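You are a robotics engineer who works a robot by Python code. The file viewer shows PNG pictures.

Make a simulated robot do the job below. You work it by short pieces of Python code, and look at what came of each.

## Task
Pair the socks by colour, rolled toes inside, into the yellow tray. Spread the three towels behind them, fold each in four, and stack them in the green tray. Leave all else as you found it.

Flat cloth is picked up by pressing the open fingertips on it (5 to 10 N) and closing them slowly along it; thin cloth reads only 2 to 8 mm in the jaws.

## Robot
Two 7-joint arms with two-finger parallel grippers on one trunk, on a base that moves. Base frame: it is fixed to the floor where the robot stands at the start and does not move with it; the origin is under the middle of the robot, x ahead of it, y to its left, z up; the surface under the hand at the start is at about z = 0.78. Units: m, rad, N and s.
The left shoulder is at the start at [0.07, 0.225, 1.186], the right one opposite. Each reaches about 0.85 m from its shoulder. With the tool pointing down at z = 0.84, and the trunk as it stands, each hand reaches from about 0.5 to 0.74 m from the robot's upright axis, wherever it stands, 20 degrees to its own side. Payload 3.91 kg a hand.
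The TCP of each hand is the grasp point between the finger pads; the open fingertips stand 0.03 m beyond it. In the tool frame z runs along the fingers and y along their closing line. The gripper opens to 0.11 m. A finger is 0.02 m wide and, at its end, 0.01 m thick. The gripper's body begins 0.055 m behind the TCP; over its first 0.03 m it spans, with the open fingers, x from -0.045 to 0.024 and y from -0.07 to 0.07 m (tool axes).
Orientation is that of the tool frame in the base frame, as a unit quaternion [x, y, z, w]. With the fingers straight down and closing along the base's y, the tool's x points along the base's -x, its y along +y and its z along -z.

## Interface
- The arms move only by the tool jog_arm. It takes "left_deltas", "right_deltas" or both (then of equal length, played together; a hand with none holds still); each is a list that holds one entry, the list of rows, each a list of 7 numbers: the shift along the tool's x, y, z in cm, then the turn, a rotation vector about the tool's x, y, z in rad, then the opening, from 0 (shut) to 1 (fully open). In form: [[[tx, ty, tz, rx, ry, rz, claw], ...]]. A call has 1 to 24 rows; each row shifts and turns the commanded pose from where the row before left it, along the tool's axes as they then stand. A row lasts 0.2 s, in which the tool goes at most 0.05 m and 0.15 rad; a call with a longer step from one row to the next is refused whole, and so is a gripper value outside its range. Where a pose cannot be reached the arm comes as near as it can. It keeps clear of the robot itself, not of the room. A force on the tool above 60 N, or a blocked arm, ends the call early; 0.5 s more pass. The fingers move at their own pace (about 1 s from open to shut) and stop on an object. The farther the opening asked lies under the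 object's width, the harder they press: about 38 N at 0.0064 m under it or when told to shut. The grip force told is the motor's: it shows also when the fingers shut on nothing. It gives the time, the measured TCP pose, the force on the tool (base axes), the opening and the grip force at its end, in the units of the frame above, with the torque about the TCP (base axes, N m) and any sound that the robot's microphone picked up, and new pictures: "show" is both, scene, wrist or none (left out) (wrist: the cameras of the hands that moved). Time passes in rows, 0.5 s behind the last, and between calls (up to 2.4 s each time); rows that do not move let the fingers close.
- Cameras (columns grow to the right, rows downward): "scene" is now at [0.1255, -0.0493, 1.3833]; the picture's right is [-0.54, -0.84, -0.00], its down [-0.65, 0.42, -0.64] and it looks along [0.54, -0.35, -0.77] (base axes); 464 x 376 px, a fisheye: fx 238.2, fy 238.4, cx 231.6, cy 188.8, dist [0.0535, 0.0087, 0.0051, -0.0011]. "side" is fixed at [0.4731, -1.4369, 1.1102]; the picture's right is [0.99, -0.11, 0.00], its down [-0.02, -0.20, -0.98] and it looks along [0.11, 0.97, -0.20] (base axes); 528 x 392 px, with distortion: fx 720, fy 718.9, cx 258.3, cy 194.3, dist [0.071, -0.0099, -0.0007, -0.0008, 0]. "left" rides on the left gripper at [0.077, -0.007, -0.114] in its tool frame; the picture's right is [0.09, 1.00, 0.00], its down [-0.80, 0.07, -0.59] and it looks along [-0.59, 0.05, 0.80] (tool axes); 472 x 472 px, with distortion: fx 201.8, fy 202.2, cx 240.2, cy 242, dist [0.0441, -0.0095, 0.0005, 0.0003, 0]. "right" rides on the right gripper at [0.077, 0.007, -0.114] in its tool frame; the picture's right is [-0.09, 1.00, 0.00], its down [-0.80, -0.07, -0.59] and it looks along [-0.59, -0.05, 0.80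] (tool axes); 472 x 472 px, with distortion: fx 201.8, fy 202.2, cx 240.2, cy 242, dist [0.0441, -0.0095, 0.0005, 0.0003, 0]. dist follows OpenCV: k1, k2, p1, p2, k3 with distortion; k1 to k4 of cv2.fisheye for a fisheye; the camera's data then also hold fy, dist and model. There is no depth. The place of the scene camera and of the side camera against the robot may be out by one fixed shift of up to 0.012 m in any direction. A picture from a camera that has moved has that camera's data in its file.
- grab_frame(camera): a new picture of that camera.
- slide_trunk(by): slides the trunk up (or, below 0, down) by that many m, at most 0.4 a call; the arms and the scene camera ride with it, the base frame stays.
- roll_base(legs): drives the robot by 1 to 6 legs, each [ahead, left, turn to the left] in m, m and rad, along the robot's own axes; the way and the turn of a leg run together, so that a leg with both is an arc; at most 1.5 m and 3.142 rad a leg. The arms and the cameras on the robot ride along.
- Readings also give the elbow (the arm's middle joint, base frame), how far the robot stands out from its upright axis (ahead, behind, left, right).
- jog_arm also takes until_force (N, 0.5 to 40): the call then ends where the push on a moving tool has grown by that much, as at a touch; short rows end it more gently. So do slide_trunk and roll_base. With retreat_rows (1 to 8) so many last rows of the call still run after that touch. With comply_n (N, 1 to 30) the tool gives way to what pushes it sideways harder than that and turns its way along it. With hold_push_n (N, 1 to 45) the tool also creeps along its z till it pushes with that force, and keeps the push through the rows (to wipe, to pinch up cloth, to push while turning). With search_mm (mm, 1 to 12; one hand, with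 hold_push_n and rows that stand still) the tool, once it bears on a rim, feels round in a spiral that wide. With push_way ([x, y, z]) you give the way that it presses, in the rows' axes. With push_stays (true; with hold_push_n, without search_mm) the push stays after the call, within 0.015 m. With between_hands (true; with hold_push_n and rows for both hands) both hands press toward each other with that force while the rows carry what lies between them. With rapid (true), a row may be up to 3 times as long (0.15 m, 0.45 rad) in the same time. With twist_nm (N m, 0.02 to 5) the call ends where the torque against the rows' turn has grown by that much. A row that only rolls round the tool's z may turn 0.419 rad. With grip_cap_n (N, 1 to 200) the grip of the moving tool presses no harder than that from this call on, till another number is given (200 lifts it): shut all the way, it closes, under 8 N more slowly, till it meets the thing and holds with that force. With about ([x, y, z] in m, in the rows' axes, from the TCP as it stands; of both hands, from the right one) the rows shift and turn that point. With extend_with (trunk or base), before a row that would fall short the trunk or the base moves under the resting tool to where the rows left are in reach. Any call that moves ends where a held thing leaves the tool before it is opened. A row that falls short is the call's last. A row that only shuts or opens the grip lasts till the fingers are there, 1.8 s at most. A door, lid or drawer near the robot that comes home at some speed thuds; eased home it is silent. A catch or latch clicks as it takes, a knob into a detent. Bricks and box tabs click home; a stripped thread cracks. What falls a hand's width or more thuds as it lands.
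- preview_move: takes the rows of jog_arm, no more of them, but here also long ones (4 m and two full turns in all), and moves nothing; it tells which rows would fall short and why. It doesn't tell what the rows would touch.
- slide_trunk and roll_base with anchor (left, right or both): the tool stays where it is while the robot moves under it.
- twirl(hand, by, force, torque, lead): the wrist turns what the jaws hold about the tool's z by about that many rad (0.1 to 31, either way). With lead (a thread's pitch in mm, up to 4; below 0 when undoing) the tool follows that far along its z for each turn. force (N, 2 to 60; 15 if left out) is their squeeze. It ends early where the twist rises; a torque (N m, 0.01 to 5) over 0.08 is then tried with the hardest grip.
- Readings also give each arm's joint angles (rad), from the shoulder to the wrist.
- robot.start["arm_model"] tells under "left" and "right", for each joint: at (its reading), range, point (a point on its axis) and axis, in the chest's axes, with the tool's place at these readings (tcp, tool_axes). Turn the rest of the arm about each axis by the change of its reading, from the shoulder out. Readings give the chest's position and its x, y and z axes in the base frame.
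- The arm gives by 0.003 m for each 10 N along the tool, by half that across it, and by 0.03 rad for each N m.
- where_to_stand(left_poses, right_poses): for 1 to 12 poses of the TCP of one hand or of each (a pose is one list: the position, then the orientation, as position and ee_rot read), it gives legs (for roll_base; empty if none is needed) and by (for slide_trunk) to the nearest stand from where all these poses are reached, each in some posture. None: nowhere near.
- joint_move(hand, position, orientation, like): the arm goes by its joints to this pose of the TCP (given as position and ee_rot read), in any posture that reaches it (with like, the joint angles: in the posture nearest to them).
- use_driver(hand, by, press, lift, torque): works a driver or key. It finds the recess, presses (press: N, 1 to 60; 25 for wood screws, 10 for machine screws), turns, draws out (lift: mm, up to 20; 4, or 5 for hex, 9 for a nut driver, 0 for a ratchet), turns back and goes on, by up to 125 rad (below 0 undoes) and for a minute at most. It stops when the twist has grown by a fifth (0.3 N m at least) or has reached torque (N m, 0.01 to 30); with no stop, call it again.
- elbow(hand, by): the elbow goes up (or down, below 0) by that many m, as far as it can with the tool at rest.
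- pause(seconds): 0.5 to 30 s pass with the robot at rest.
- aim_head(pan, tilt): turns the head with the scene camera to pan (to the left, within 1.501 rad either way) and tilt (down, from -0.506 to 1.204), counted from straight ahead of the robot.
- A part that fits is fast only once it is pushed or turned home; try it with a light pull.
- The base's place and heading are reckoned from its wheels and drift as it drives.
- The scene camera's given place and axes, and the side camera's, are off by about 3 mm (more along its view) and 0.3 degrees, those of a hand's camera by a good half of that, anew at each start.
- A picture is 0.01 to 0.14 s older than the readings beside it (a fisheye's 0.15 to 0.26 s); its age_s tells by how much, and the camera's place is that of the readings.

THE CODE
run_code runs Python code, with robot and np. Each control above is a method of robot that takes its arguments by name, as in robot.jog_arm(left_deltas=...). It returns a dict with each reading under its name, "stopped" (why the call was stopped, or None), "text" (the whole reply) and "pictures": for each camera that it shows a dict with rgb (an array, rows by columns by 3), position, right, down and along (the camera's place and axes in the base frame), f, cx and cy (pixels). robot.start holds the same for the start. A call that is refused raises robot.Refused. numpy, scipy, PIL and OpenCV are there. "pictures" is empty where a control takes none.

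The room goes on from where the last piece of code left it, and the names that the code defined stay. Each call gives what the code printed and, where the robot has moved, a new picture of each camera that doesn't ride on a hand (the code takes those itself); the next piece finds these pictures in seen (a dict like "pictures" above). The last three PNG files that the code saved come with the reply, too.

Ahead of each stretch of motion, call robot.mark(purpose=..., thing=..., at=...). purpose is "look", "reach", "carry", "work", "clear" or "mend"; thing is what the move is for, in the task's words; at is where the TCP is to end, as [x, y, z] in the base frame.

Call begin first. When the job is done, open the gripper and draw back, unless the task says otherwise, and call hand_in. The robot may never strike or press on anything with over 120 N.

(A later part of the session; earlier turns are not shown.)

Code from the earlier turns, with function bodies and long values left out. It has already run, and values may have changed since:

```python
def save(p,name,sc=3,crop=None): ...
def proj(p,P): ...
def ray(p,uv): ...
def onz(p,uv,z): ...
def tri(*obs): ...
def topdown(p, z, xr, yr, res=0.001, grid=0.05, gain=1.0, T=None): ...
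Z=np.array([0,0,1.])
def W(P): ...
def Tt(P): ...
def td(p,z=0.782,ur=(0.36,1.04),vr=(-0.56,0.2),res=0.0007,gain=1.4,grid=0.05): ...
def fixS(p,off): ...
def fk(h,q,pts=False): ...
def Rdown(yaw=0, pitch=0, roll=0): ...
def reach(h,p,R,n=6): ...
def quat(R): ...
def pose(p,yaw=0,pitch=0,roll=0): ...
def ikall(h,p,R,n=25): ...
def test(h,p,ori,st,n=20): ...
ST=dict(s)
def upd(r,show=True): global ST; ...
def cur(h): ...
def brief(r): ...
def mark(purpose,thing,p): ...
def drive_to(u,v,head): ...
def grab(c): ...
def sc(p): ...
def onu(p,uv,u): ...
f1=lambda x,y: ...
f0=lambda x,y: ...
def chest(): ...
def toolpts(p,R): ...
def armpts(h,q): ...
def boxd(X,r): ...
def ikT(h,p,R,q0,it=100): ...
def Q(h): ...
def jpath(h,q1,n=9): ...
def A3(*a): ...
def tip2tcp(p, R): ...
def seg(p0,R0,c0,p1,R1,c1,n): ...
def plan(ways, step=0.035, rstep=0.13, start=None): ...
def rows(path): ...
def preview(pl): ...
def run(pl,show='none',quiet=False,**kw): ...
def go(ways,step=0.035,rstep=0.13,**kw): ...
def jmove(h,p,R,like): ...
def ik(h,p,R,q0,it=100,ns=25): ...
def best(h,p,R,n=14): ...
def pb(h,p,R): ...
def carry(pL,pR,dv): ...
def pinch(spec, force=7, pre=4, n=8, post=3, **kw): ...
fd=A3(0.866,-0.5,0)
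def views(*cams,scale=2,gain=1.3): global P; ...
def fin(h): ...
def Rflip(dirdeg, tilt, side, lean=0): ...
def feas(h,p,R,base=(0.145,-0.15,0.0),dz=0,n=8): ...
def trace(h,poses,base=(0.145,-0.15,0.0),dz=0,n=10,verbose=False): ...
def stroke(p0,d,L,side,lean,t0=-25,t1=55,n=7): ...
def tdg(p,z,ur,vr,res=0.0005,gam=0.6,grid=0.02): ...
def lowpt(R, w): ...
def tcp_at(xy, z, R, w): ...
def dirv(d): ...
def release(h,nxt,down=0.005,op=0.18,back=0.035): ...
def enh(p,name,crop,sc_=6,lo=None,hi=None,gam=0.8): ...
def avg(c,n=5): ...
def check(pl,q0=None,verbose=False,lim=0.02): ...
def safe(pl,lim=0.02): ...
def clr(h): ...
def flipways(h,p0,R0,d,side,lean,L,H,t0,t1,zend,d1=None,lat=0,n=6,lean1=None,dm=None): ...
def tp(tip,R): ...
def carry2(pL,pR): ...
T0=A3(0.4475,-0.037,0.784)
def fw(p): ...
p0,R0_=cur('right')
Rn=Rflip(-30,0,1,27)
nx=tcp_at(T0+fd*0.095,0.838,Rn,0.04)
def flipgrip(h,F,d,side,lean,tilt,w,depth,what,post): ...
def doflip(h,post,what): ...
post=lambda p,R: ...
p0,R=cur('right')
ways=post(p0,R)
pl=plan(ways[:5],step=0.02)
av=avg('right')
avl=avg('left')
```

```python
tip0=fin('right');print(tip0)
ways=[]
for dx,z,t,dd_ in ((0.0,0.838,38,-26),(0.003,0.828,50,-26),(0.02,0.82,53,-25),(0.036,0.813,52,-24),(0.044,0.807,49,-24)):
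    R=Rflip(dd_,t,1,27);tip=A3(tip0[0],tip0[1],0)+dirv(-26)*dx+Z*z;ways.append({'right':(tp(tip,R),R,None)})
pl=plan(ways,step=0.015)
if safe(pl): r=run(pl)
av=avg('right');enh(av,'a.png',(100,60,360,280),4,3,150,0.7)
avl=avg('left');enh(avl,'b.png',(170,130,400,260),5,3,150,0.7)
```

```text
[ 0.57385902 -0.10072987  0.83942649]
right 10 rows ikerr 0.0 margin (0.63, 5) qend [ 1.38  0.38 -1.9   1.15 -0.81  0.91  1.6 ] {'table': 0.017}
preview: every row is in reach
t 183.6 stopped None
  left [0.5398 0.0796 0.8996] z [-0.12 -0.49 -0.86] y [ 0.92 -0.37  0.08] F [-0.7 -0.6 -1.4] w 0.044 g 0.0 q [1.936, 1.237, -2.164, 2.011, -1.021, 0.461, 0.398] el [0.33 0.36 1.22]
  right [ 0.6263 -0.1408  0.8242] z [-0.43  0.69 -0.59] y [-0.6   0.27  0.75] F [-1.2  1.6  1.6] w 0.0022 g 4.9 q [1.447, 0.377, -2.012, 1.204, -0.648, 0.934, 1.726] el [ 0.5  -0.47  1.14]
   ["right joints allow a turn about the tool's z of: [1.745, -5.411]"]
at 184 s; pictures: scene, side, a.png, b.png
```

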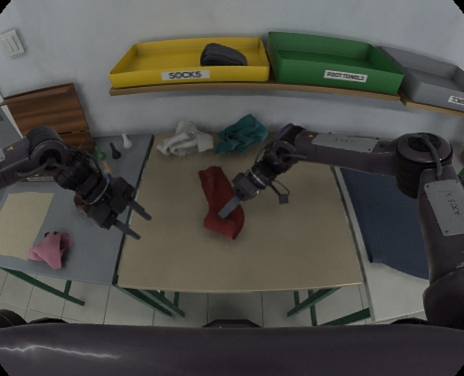

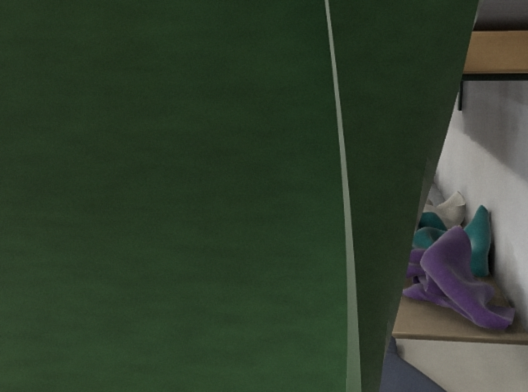

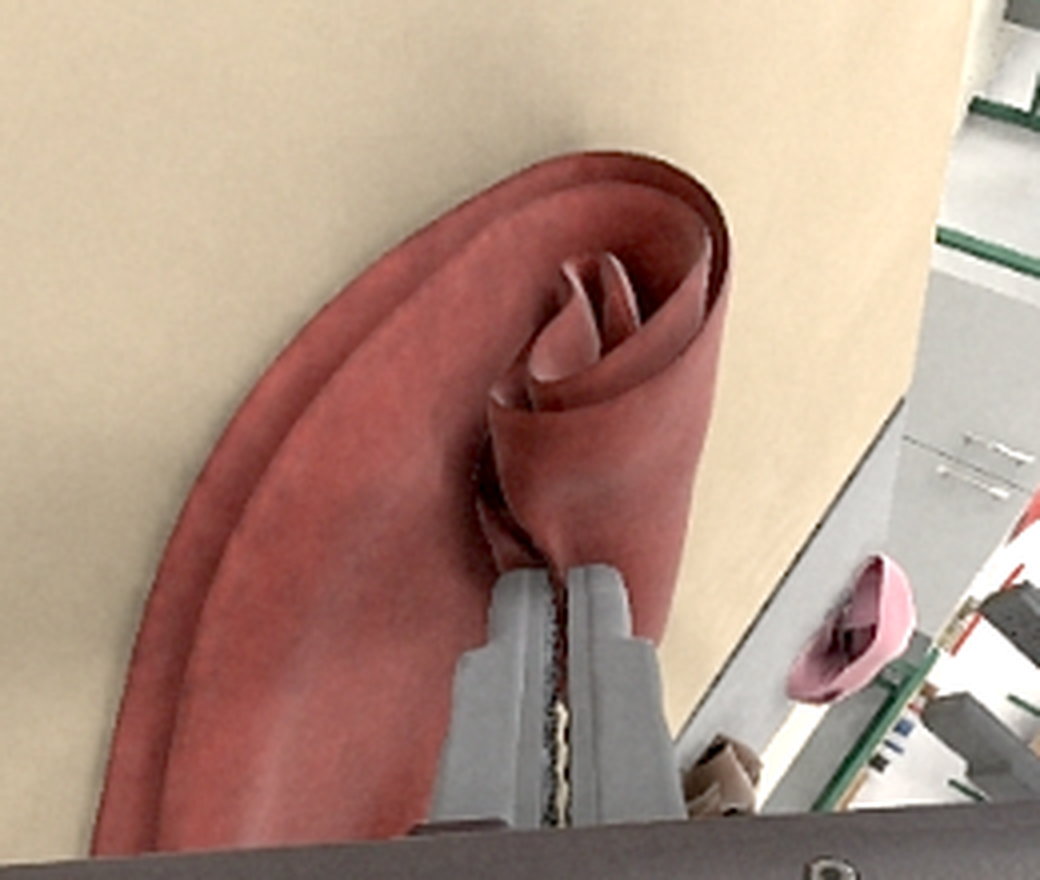

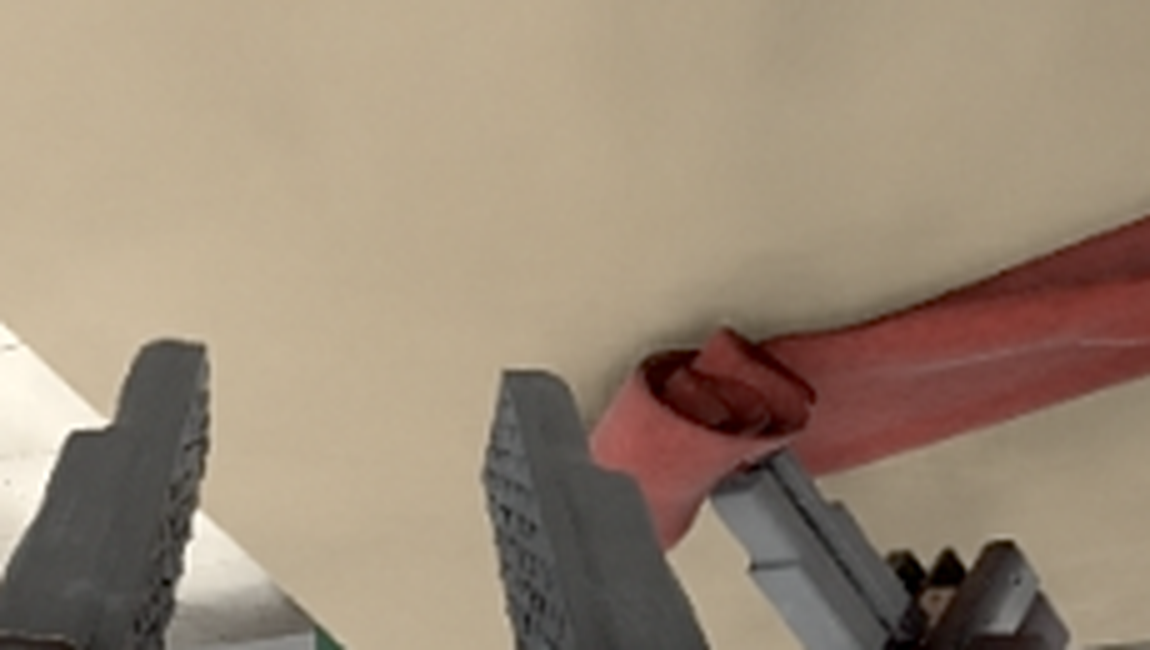

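```python
p0,R0_=cur('right')
Rn=Rflip(-22,-5,-1,27);nx=tcp_at([0.575,-0.11],0.855,Rn,0.05)
ways=[{'right':(p0+[0,0,-0.003],None,0.15),'n':4},{'right':(p0-0.03*R0_[:,2]+[0,0,0.004],None,0.2),'n':3},
 {'right':([0.61,-0.27,0.89],Rdown(50,32),0.3),'left':([0.55,0.0,0.895],None,0.42)},
 {'right':([0.65,-0.38,0.92],Rdown(10,35),0.4),'left':(nx,Rn,0.45)}]
pl=plan(ways,step=0.04)
mark('reach','red socks, roll',nx)
if safe(pl): r=run(pl)
av=avg('left');enh(av,'a.png',(140,0,472,260),3.5,3,150,0.7)
tdg(av,0.79,(0.48,0.84),(-0.24,0.0),res=0.0004,gam=0.8).save('b.png')
tdg(avg('scene'),0.79,(0.48,0.84),(-0.24,0.0),res=0.0004).save('c.png')
```

```text
left 21 rows ikerr 0.0 margin (0.34, 5) qend [ 1.61  0.69 -1.82  1.87 -0.96  0.23  0.81] {}
right 21 rows ikerr 0.0 margin (0.37, 4) qend [ 1.26  1.23 -1.38  2.13 -1.02 -0.51  2.11] {'shelf': 0.032, 'table': 0.014}
preview: every row is in reach
t 189.0 stopped None
  left [ 0.5748 -0.1059  0.8898] z [-0.1  -0.45 -0.89] y [ 0.92 -0.37  0.09] F [ 0.5  0.4 -1.5] w 0.0499 g 0.1 q [1.773, 0.67, -2.007, 1.911, -0.813, 0.288, 0.881] el [0.46 0.25 1.22]
  right [ 0.6501 -0.3798  0.9193] z [ 0.56  0.1  -0.82] y [-0.18  0.98  0.  ] F [0.7 0.1 0.6] w 0.0422 g 0.1 q [1.876, 1.173, -2.073, 2.157, -0.848, -0.433, 2.232] el [ 0.34 -0.64  1.21]
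   ["left joints allow a turn about the tool's z of: [4.014, -2.269]", "right joints allow a turn about the tool's z of: [0.698, -5.236]"]
at 189 s; pictures: scene, side, a.png, b.png, c.png
```

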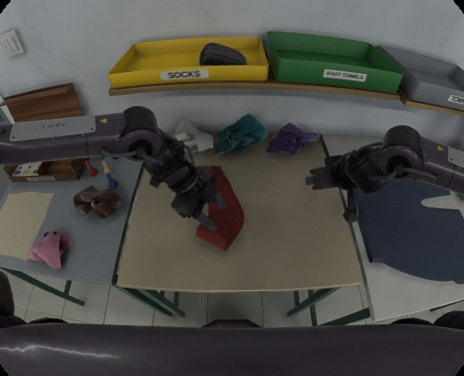

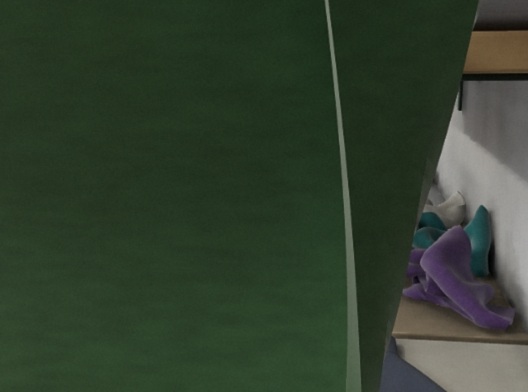

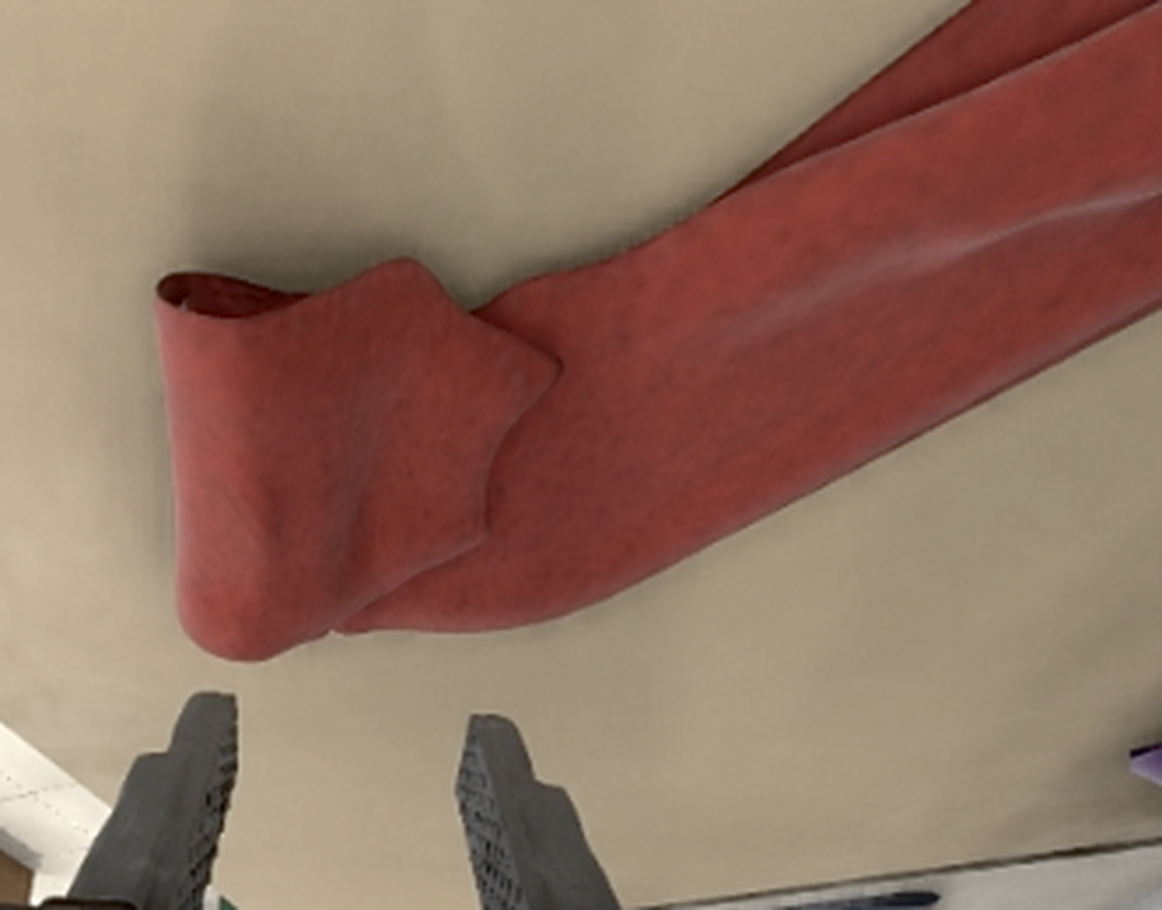

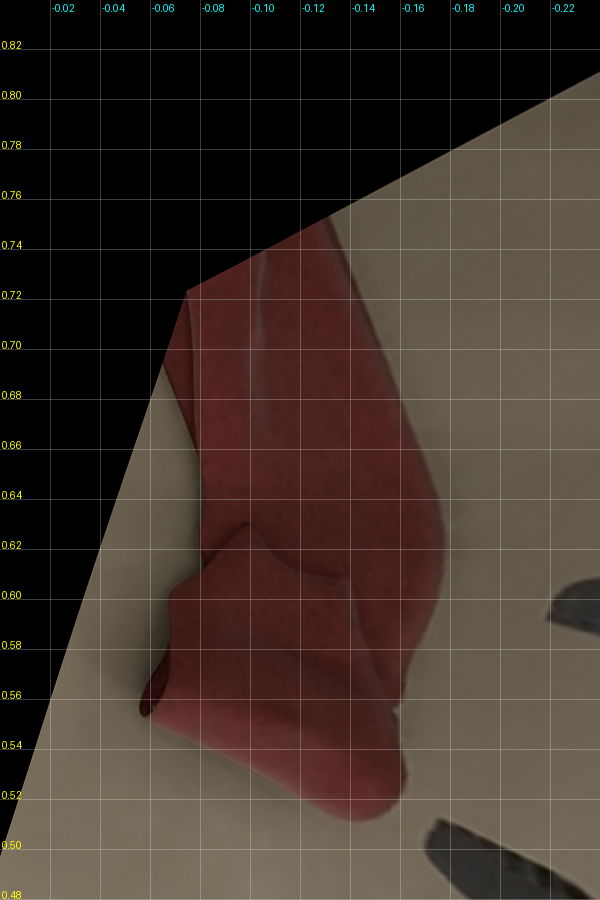

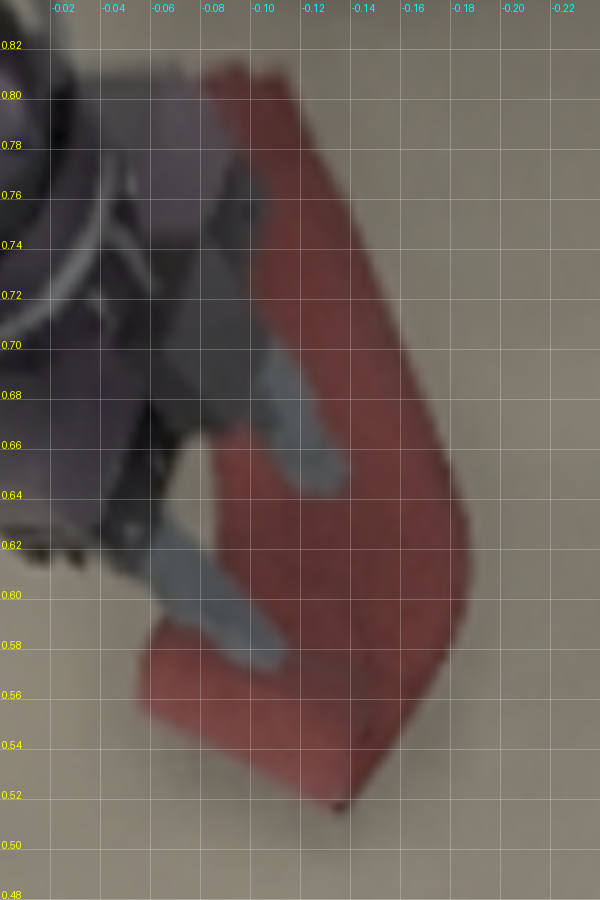

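```python
def keys(h,p0,R0,side,K,dm):
    tip0=p0+0.03*R0[:,2];o=[]
    for dx,z,t,dd_,ln in K:
        R=Rflip(dd_,t,side,ln);o.append({h:(tp(A3(tip0[0],tip0[1],0)+dirv(dm)*dx+Z*z,R),R,None)})
    return o
K=[(-0.012,0.815,-5,-27,27),(-0.015,0.845,5,-23,28),(0.0,0.862,20,-18,30),(0.025,0.866,36,-12,32),(0.042,0.858,44,-8,33),(0.048,0.842,46,-8,33),(0.065,0.826,46,-6,33),(0.08,0.812,46,-5,33)]
post=lambda p,R:keys('left',p,R,-1,K,-18)
if flipgrip('left',(0.535,-0.099),-29,-1,27,-12,0.045,0.033,'red socks, roll',post):
    av=avg('left');enh(av,'a.png',(140,40,420,260),4,3,150,0.7)
```

```text
left 22 rows ikerr 0.0 margin (0.14, 3) qend [ 1.51  0.02 -2.42  0.75 -0.59  1.48  1.38] {'shelf': 0.002, 'table': 0.022, 'yfront': 0.019, 'yfloor': 0.019}
preview: every row is in reach
NOT RUN
at 189 s; pictures: scene, side
```

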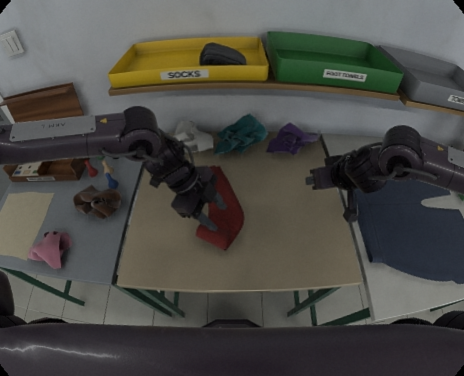

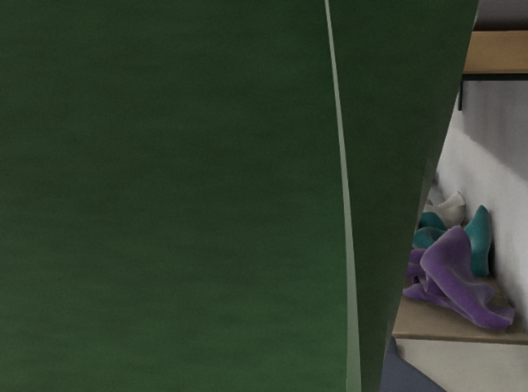

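```python
dr=A3(-0.06,0.012,0)
post=lambda p,R:[{'left':(p+dr+[0,0,0.008],None,None),'n':3}]+keys('left',p+dr,R,-1,K,-18)
if flipgrip('left',(0.535,-0.099),-29,-1,27,-12,0.045,0.033,'red socks, roll',post):
    av=avg('left');enh(av,'a.png',(140,40,420,260),4,3,150,0.7)
    if ST['left_gripper_width']>0.004:
        p0,R=cur('left');ways=post(p0,R);mark('work','red socks, roll',ways[-1]['left'][0])
        pl=plan(ways[:6],step=0.02)
        if safe(pl): r=run(pl)
        av=avg('left');enh(av,'b.png',(120,20,420,260),4,3,150,0.7)
```

```text
left 25 rows ikerr 0.0 margin (0.37, 3) qend [ 1.53  0.22 -2.19  1.09 -0.91  1.19  1.17] {'shelf': 0.039, 'table': 0.022}
preview: every row is in reach
t 194.3 stopped None
  left [ 0.5562 -0.1042  0.8176] z [-0.05 -0.49 -0.87] y [ 0.85 -0.47  0.22] F [-2.5  2.   5.5] w 0.0081 g 19.5 q [1.627, 0.691, -2.105, 1.913, -0.625, 0.127, 0.623] el [0.46 0.26 1.18]
  right [ 0.6498 -0.3798  0.9193] z [ 0.56  0.1  -0.82] y [-0.18  0.98  0.  ] F [-0.8  0.4 -0.4] w 0.0422 g 0.0 q [1.876, 1.171, -2.072, 2.155, -0.85, -0.431, 2.232] el [ 0.34 -0.64  1.21]
   ["left joints allow a turn about the tool's z of: [3.84, -2.618]"]
left 16 rows ikerr 0.0001 margin (0.42, 4) qend [ 1.64  0.38 -2.11  1.39 -0.97  1.07  1.2 ] {'shelf': 0.039}
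preview: every row is in reach
t 198.0 stopped None
  left [ 0.5546 -0.1071  0.873 ] z [-0.66 -0.45 -0.6 ] y [ 0.71 -0.1  -0.7 ] F [-1.   1.5 -0.1] w 0.0074 g 18.3 q [1.595, 0.407, -2.025, 1.384, -1.082, 1.023, 1.127] el [0.5  0.18 1.18]
  right [ 0.65   -0.38    0.9192] z [ 0.56  0.11 -0.82] y [-0.18  0.98  0.  ] F [-0.9  0.4  1.5] w 0.0422 g 0.1 q [1.876, 1.173, -2.073, 2.159, -0.848, -0.435, 2.232] el [ 0.34 -0.64  1.21]
   ["left joints allow a turn about the tool's z of: [4.712, -2.094]"]
at 198 s; pictures: scene, side, a.png, b.png
```

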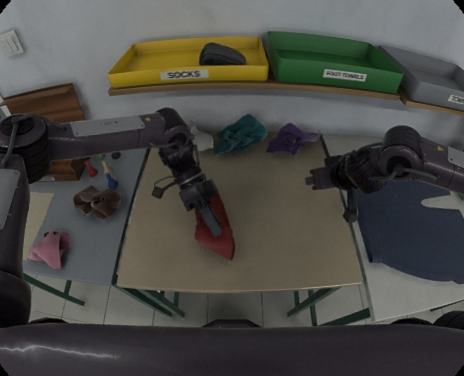

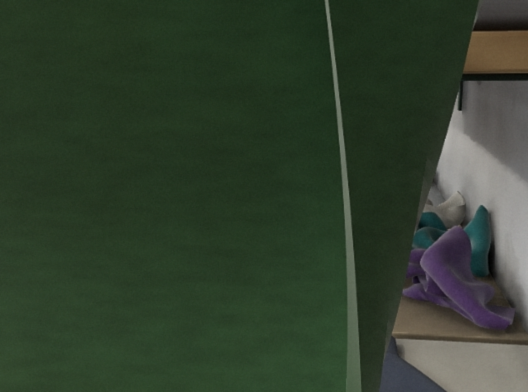

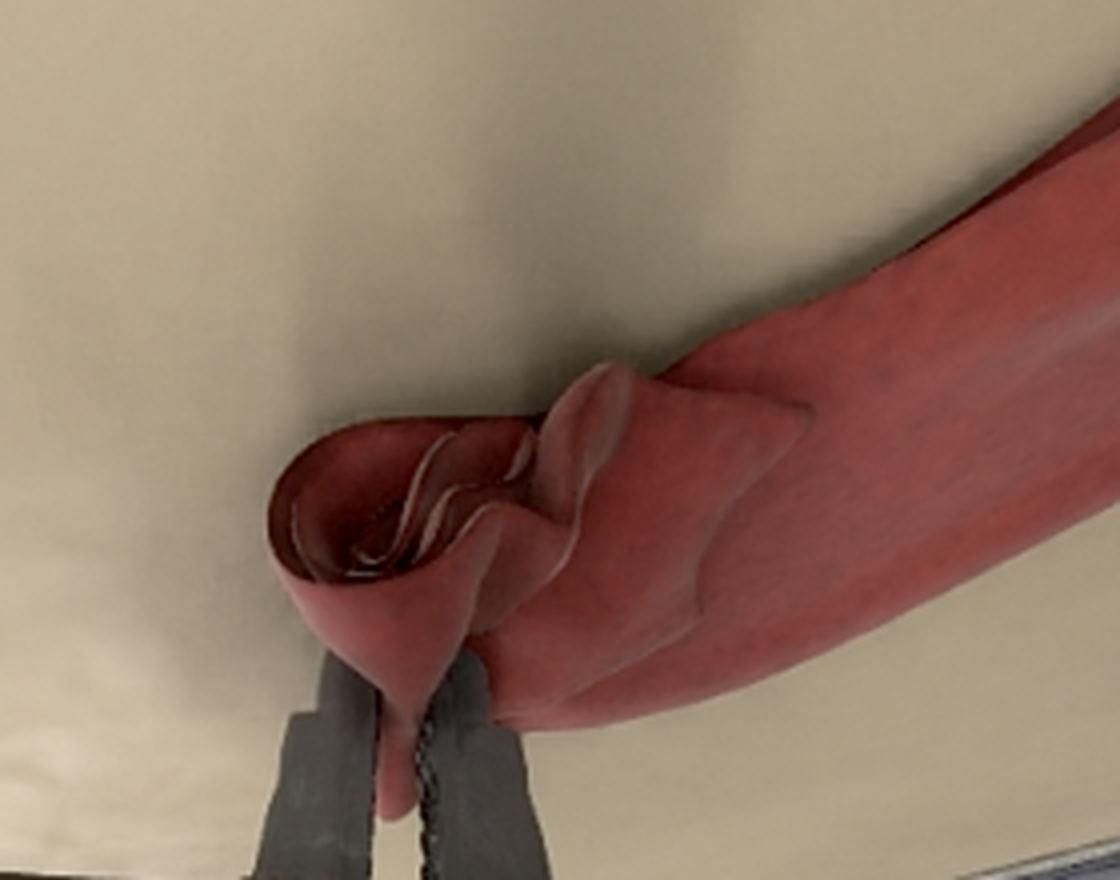

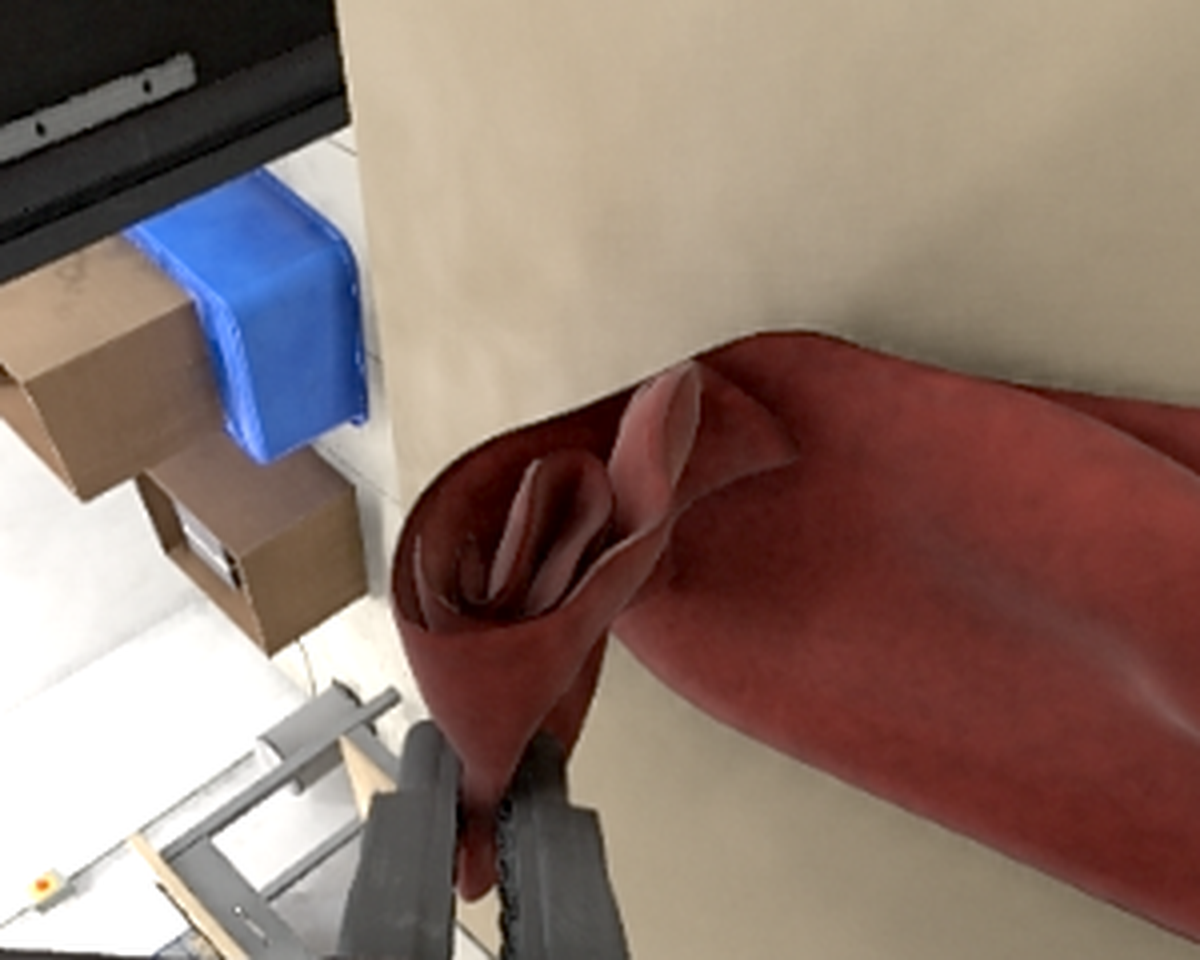

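```python
p1,R1c=cur('left')
K2=[(0.006,0.846,46,-6,33),(0.024,0.832,46,-4,33),(0.042,0.818,46,-2,33),(0.052,0.808,46,-2,33)]
ways=keys('left',p1,R1c,-1,K2,-14)
pl=plan(ways,step=0.015)
if safe(pl): r=run(pl);print(clr('left'))
av=avg('left');enh(av,'a.png',(120,20,420,260),4,3,150,0.7)
save(np.clip(255*(avg('scene')['rgb']/255)**0.6,0,255).astype(np.uint8),'b.png',6,(140,130,290,300))
```

```text
left 6 rows ikerr 0.0 margin (0.38, 3) qend [ 1.51  0.22 -2.19  1.05 -0.89  1.2   1.21] {'shelf': 0.04, 'table': 0.018}
preview: every row is in reach
t 199.8 stopped None
  left [ 0.604  -0.1166  0.8255] z [-0.61 -0.53 -0.59] y [ 0.7  -0.02 -0.72] F [-0.1  0.6 -2.7] w 0.0074 g 17.7 q [1.489, 0.246, -2.103, 1.04, -1.025, 1.14, 1.105] el [0.51 0.13 1.15]
  right [ 0.6497 -0.3797  0.9195] z [ 0.56  0.1  -0.82] y [-0.18  0.98  0.  ] F [-0.7 -0.2  0. ] w 0.0422 g 0.1 q [1.876, 1.173, -2.073, 2.159, -0.848, -0.435, 2.232] el [ 0.34 -0.64  1.21]
   ["left joints allow a turn about the tool's z of: [4.887, -2.269]"]
{'shelf': 0.043, 'table': 0.023, 'yfront': 0.064, 'yfloor': 0.064}
at 201 s; pictures: scene, side, a.png, b.png
```

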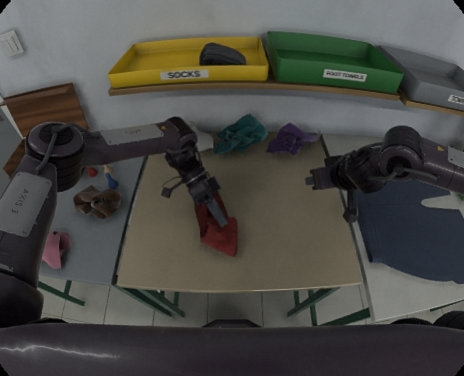

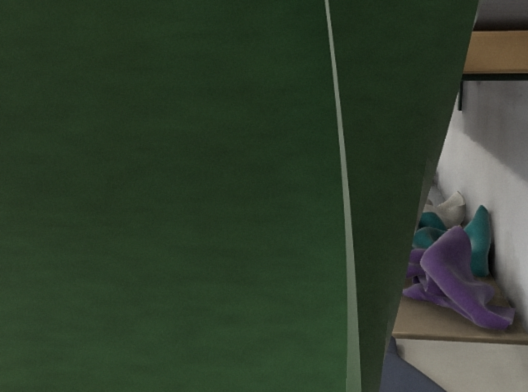

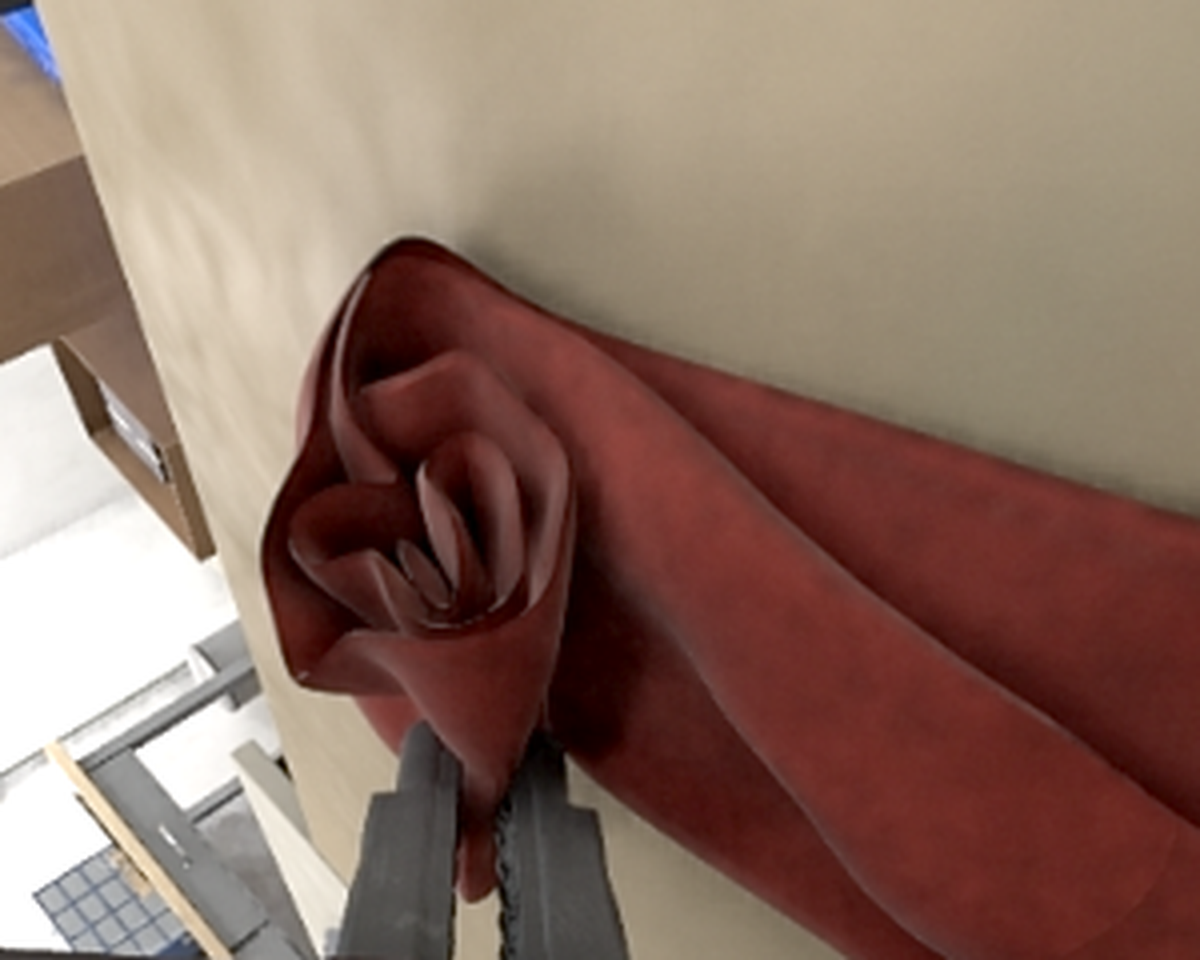

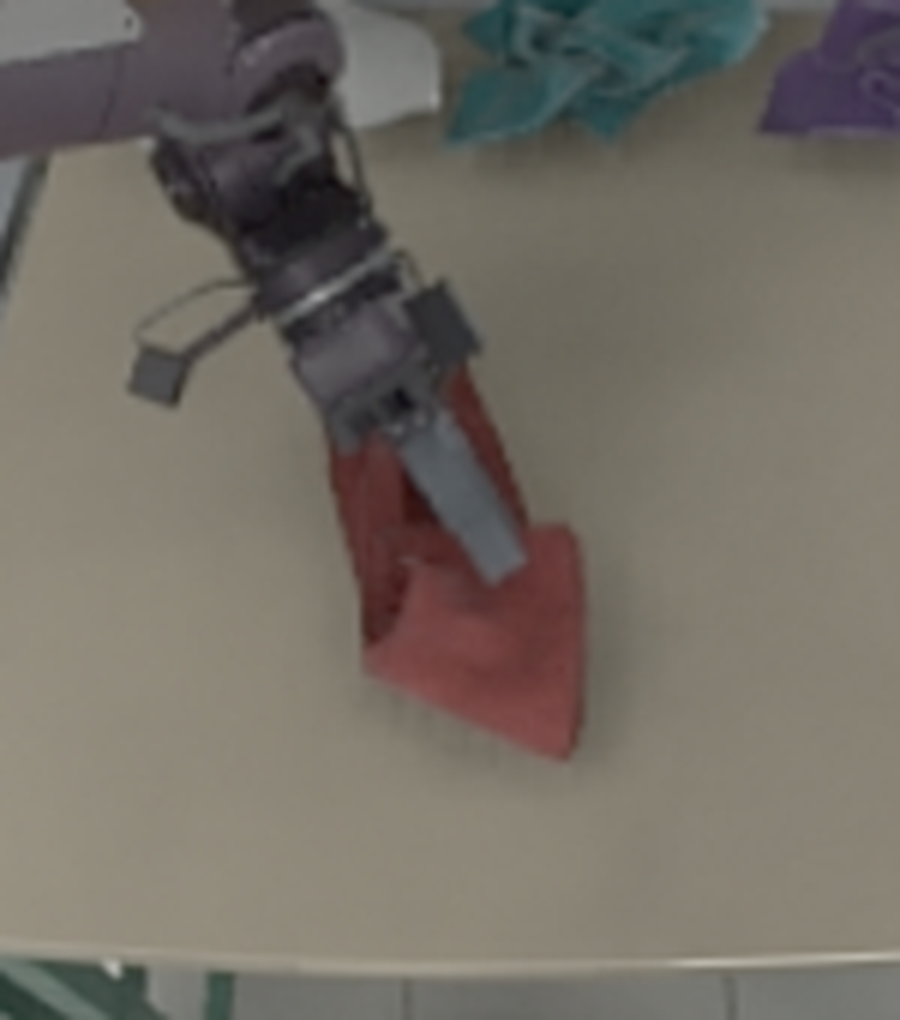

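```python
p1,R1c=cur('left');tip0=fin('left')
R=Rflip(12,46,-1,33);p2=tp(tip0+[0.008,0.02,0.0],R)
Rn=Rflip(-10,-5,-1,27);nx=tcp_at([0.545,-0.11],0.86,Rn,0.05)
ways=[{'left':(p2,R,None),'n':3},{'left':(None,None,0.2),'n':3},{'left':(p2-0.032*R[:,2]+[0,0,0.01],None,0.25),'n':3},{'left':(nx,Rn,0.45)}]
pl=plan(ways)
mark('clear','red socks, roll',nx)
if safe(pl): r=run(pl)
av=avg('left');enh(av,'a.png',(140,0,472,260),3.5,3,150,0.7)
tdg(av,0.79,(0.46,0.80),(-0.24,0.0),res=0.0004,gam=0.8).save('b.png')
tdg(avg('scene'),0.79,(0.46,0.80),(-0.24,0.0),res=0.0004).save('c.png')
```

```text
left 17 rows ikerr 0.0 margin (0.44, 4) qend [ 1.59  0.79 -1.79  2.07 -0.93  0.06  1.07] {'shelf': 0.029, 'table': 0.018, 'yfront': 0.048, 'yfloor': 0.048}
preview: every row is in reach
t 204.7 stopped None
  left [ 0.5433 -0.1055  0.8945] z [-0.01 -0.46 -0.89] y [ 0.98 -0.18  0.08] F [-1.   2.2 -2.2] w 0.0496 g 0.1 q [1.681, 0.78, -1.888, 2.086, -0.869, 0.089, 1.098] el [0.44 0.28 1.2 ]
  right [ 0.6499 -0.3798  0.9194] z [ 0.56  0.1  -0.82] y [-0.18  0.98  0.  ] F [0.2 1.5 0.4] w 0.0422 g 0.0 q [1.873, 1.171, -2.075, 2.154, -0.845, -0.435, 2.231] el [ 0.34 -0.64  1.21]
   ["left joints allow a turn about the tool's z of: [4.363, -1.92]"]
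at 205 s; pictures: scene, side, a.png, b.png, c.png
```

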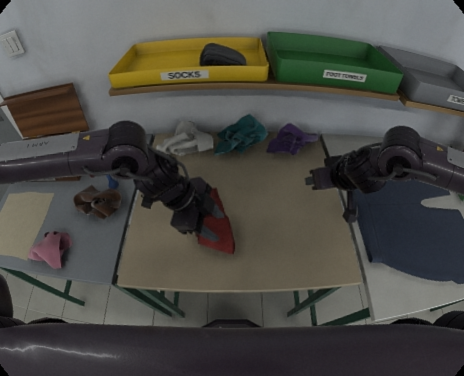

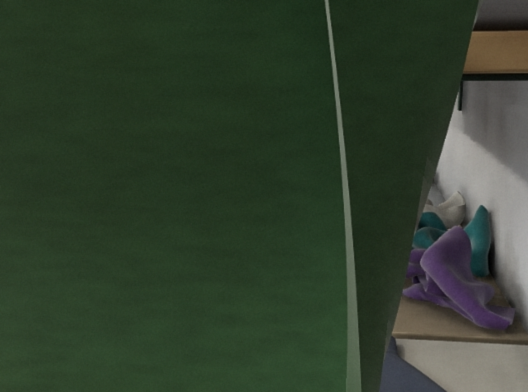

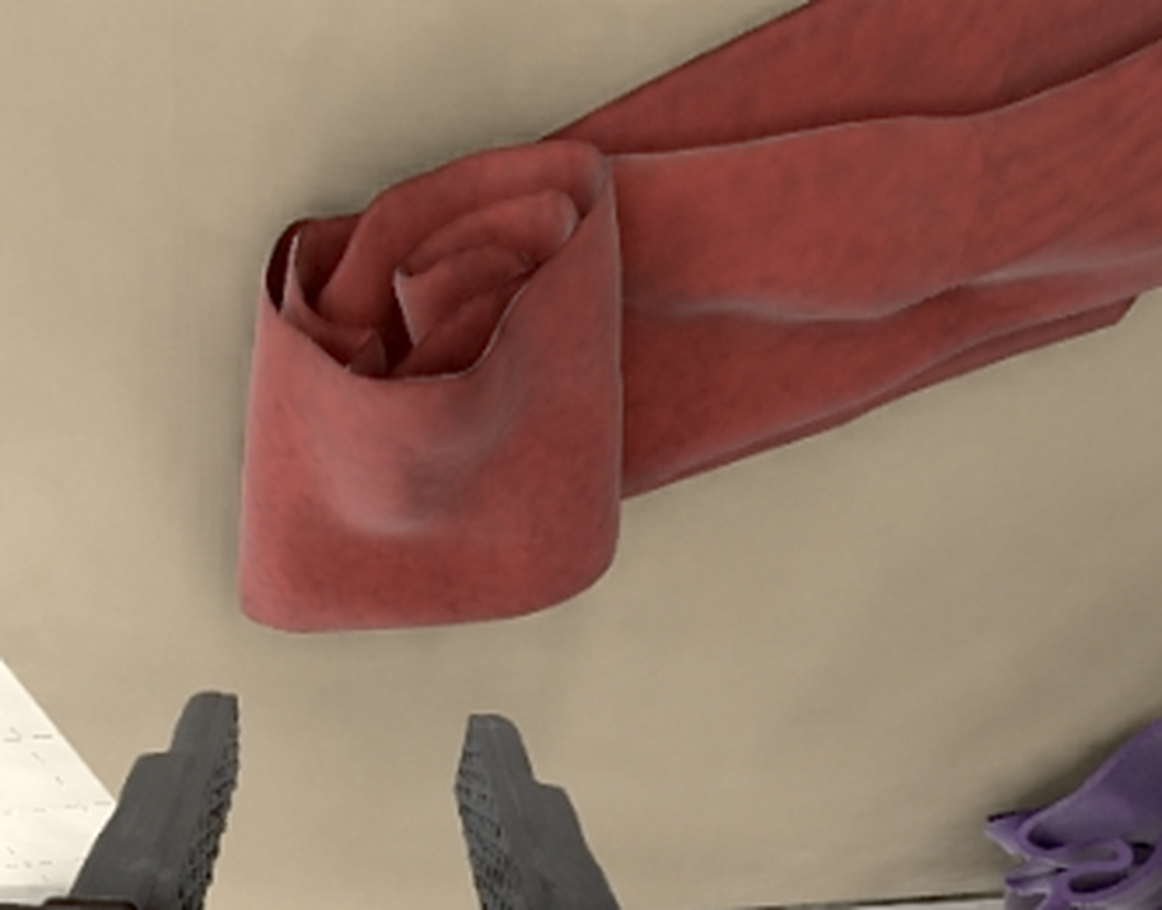

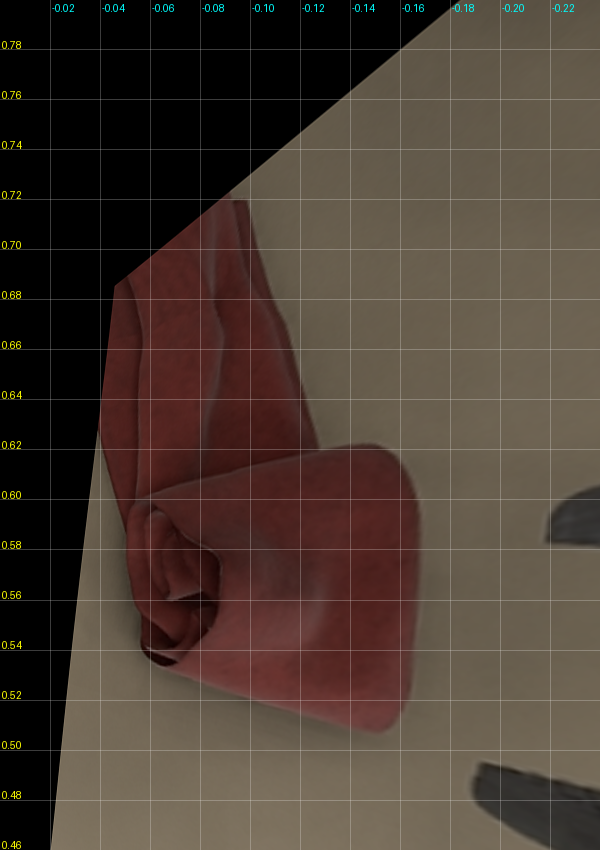

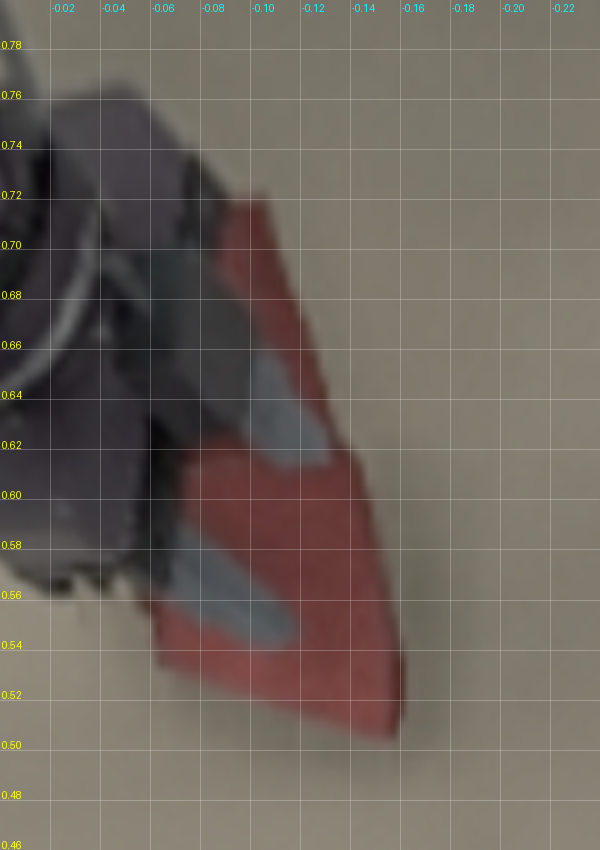

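```python
d=-2;R3_=Rflip(d,-3,-1,25);w=0.108
g=tcp_at([0.566,-0.108],0.7835,R3_,w)
w2=0.05;g2=g-dirv(d)*(w-w2)/2+[0,0,0.003]
ways=[{'left':(g+[0,0,0.04],R3_,w/0.11),'n':4},{'left':(g,None,None),'n':4},{'left':(g2,None,w2/0.11),'n':8}]
pl=plan(ways)
mark('work','red socks, roll',g2)
if safe(pl): r=run(pl)
av=avg('left');enh(av,'a.png',(140,30,420,270),4,3,150,0.7)
save(np.clip(255*(avg('scene')['rgb']/255)**0.6,0,255).astype(np.uint8),'b.png',6,(140,130,290,300))
```

```text
left 16 rows ikerr 0.0 margin (0.47, 4) qend [ 1.32  0.76 -1.72  1.99 -0.92 -0.15  1.07] {}
preview: every row is in reach
t 208.6 stopped None
  left [ 0.5361 -0.1033  0.8202] z [ 0.03 -0.42 -0.91] y [ 1.   -0.03  0.05] F [-0.   0.9 -1.3] w 0.0502 g 0.5 q [1.525, 0.735, -1.963, 2.025, -0.773, -0.094, 1.147] el [0.45 0.26 1.17]
  right [ 0.65   -0.3798  0.9193] z [ 0.56  0.11 -0.82] y [-0.18  0.98  0.  ] F [-0.5  1.4  1.1] w 0.0422 g 0.1 q [1.873, 1.171, -2.073, 2.155, -0.845, -0.435, 2.231] el [ 0.34 -0.64  1.21]
   ["left joints allow a turn about the tool's z of: [4.363, -1.92]"]
at 209 s; pictures: scene, side, a.png, b.png
```

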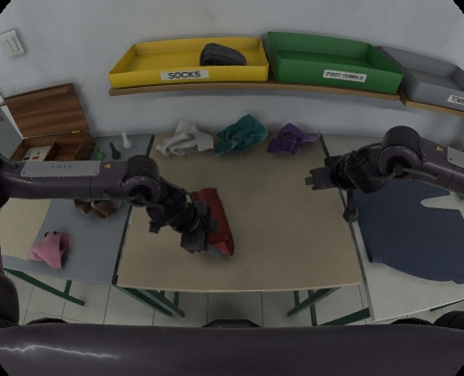

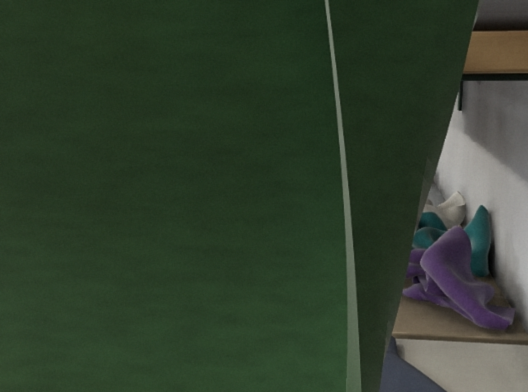

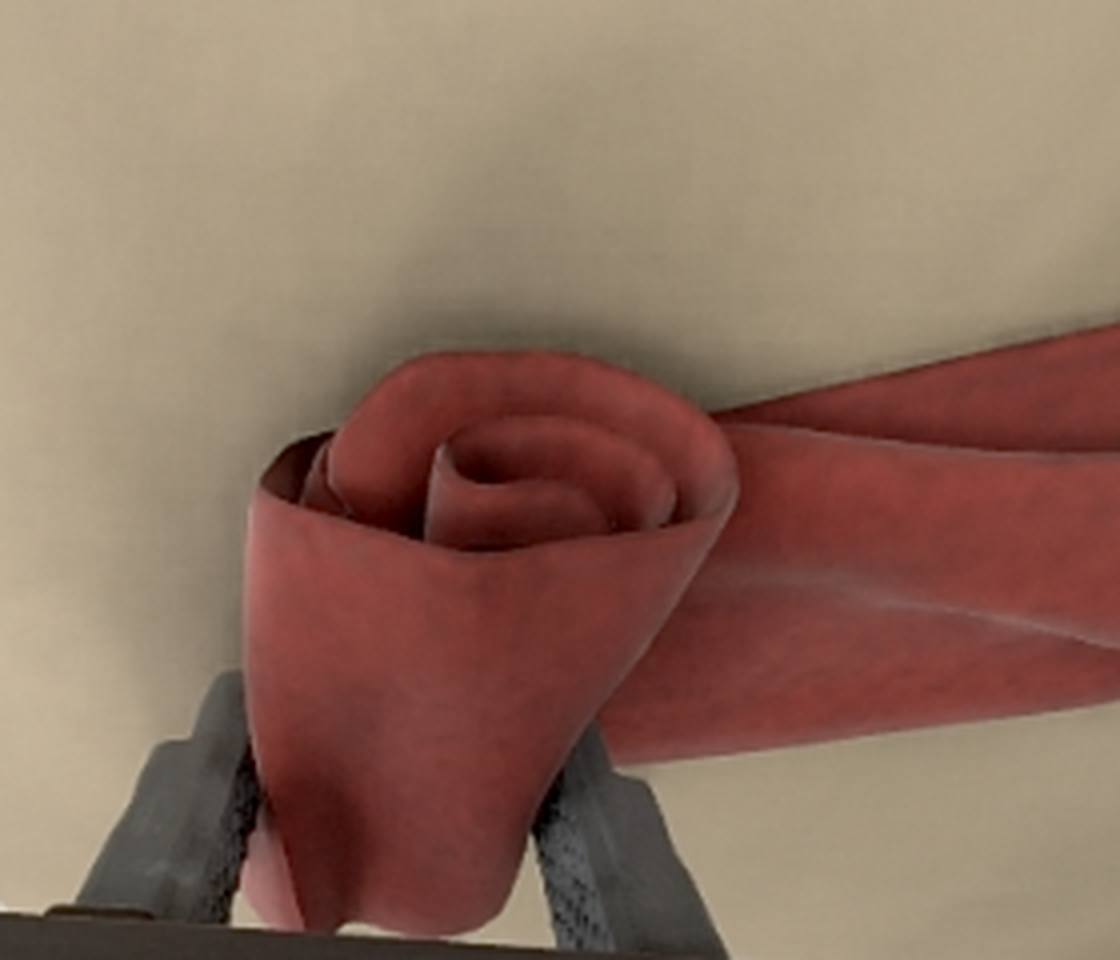

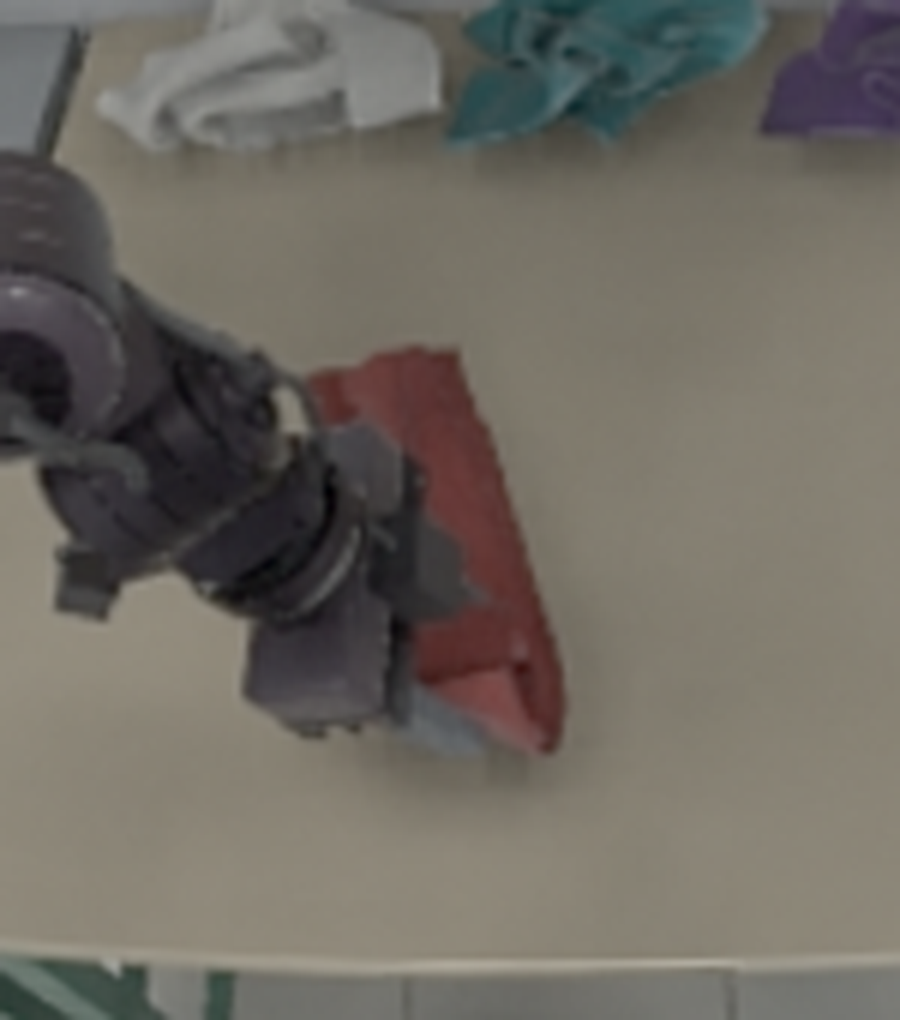

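```python
d=-10;R3_=Rflip(d,-20,-1,25);w=0.05
g=tcp_at([0.536,-0.108],0.783,R3_,w)
g2=tcp_at([0.54,-0.109],0.787,R3_,0.008)
dr=A3(-0.035,0,0.005)
K=[(0.0,0.815,-10,-6,26),(0.012,0.84,5,2,28),(0.04,0.852,22,12,30),(0.072,0.846,38,22,32),(0.095,0.83,46,30,33),(0.108,0.815,47,33,33)]
post=lambda p,R:[{'left':(p+dr,None,None),'n':2}]+keys('left',p+dr,R,-1,K,14)
ways=[{'left':(g,R3_,None),'n':3},{'left':(g2,None,0),'n':7},{'n':2}]
pl=plan(ways+post(g2,R3_))
if safe(pl):
    mark('work','red socks, roll',g2)
    r=go(ways)
    av=avg('left');enh(av,'a.png',(140,30,420,270),4,3,150,0.7)
```

```text
left 28 rows ikerr 0.0 margin (0.28, 4) qend [ 1.24  0.78 -1.67  1.48 -0.79  0.68  1.61] {'table': 0.024}
preview: every row is in reach
t 213.8 stopped None
  left [ 0.5292 -0.1039  0.8222] z [ 0.24 -0.47 -0.85] y [ 0.92 -0.16  0.35] F [-2.4  1.3 -0.1] w 0.0124 g 38.9 q [1.51, 0.827, -2.047, 2.169, -0.559, -0.367, 0.826] el [0.43 0.29 1.16]
  right [ 0.65   -0.3798  0.9193] z [ 0.56  0.11 -0.82] y [-0.18  0.98  0.  ] F [-0.1  1.8  0.4] w 0.0422 g 0.2 q [1.874, 1.171, -2.073, 2.154, -0.846, -0.433, 2.231] el [ 0.34 -0.64  1.21]
   ["left joints allow a turn about the tool's z of: [4.014, -2.269]"]
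at 214 s; pictures: scene, side, a.png
```

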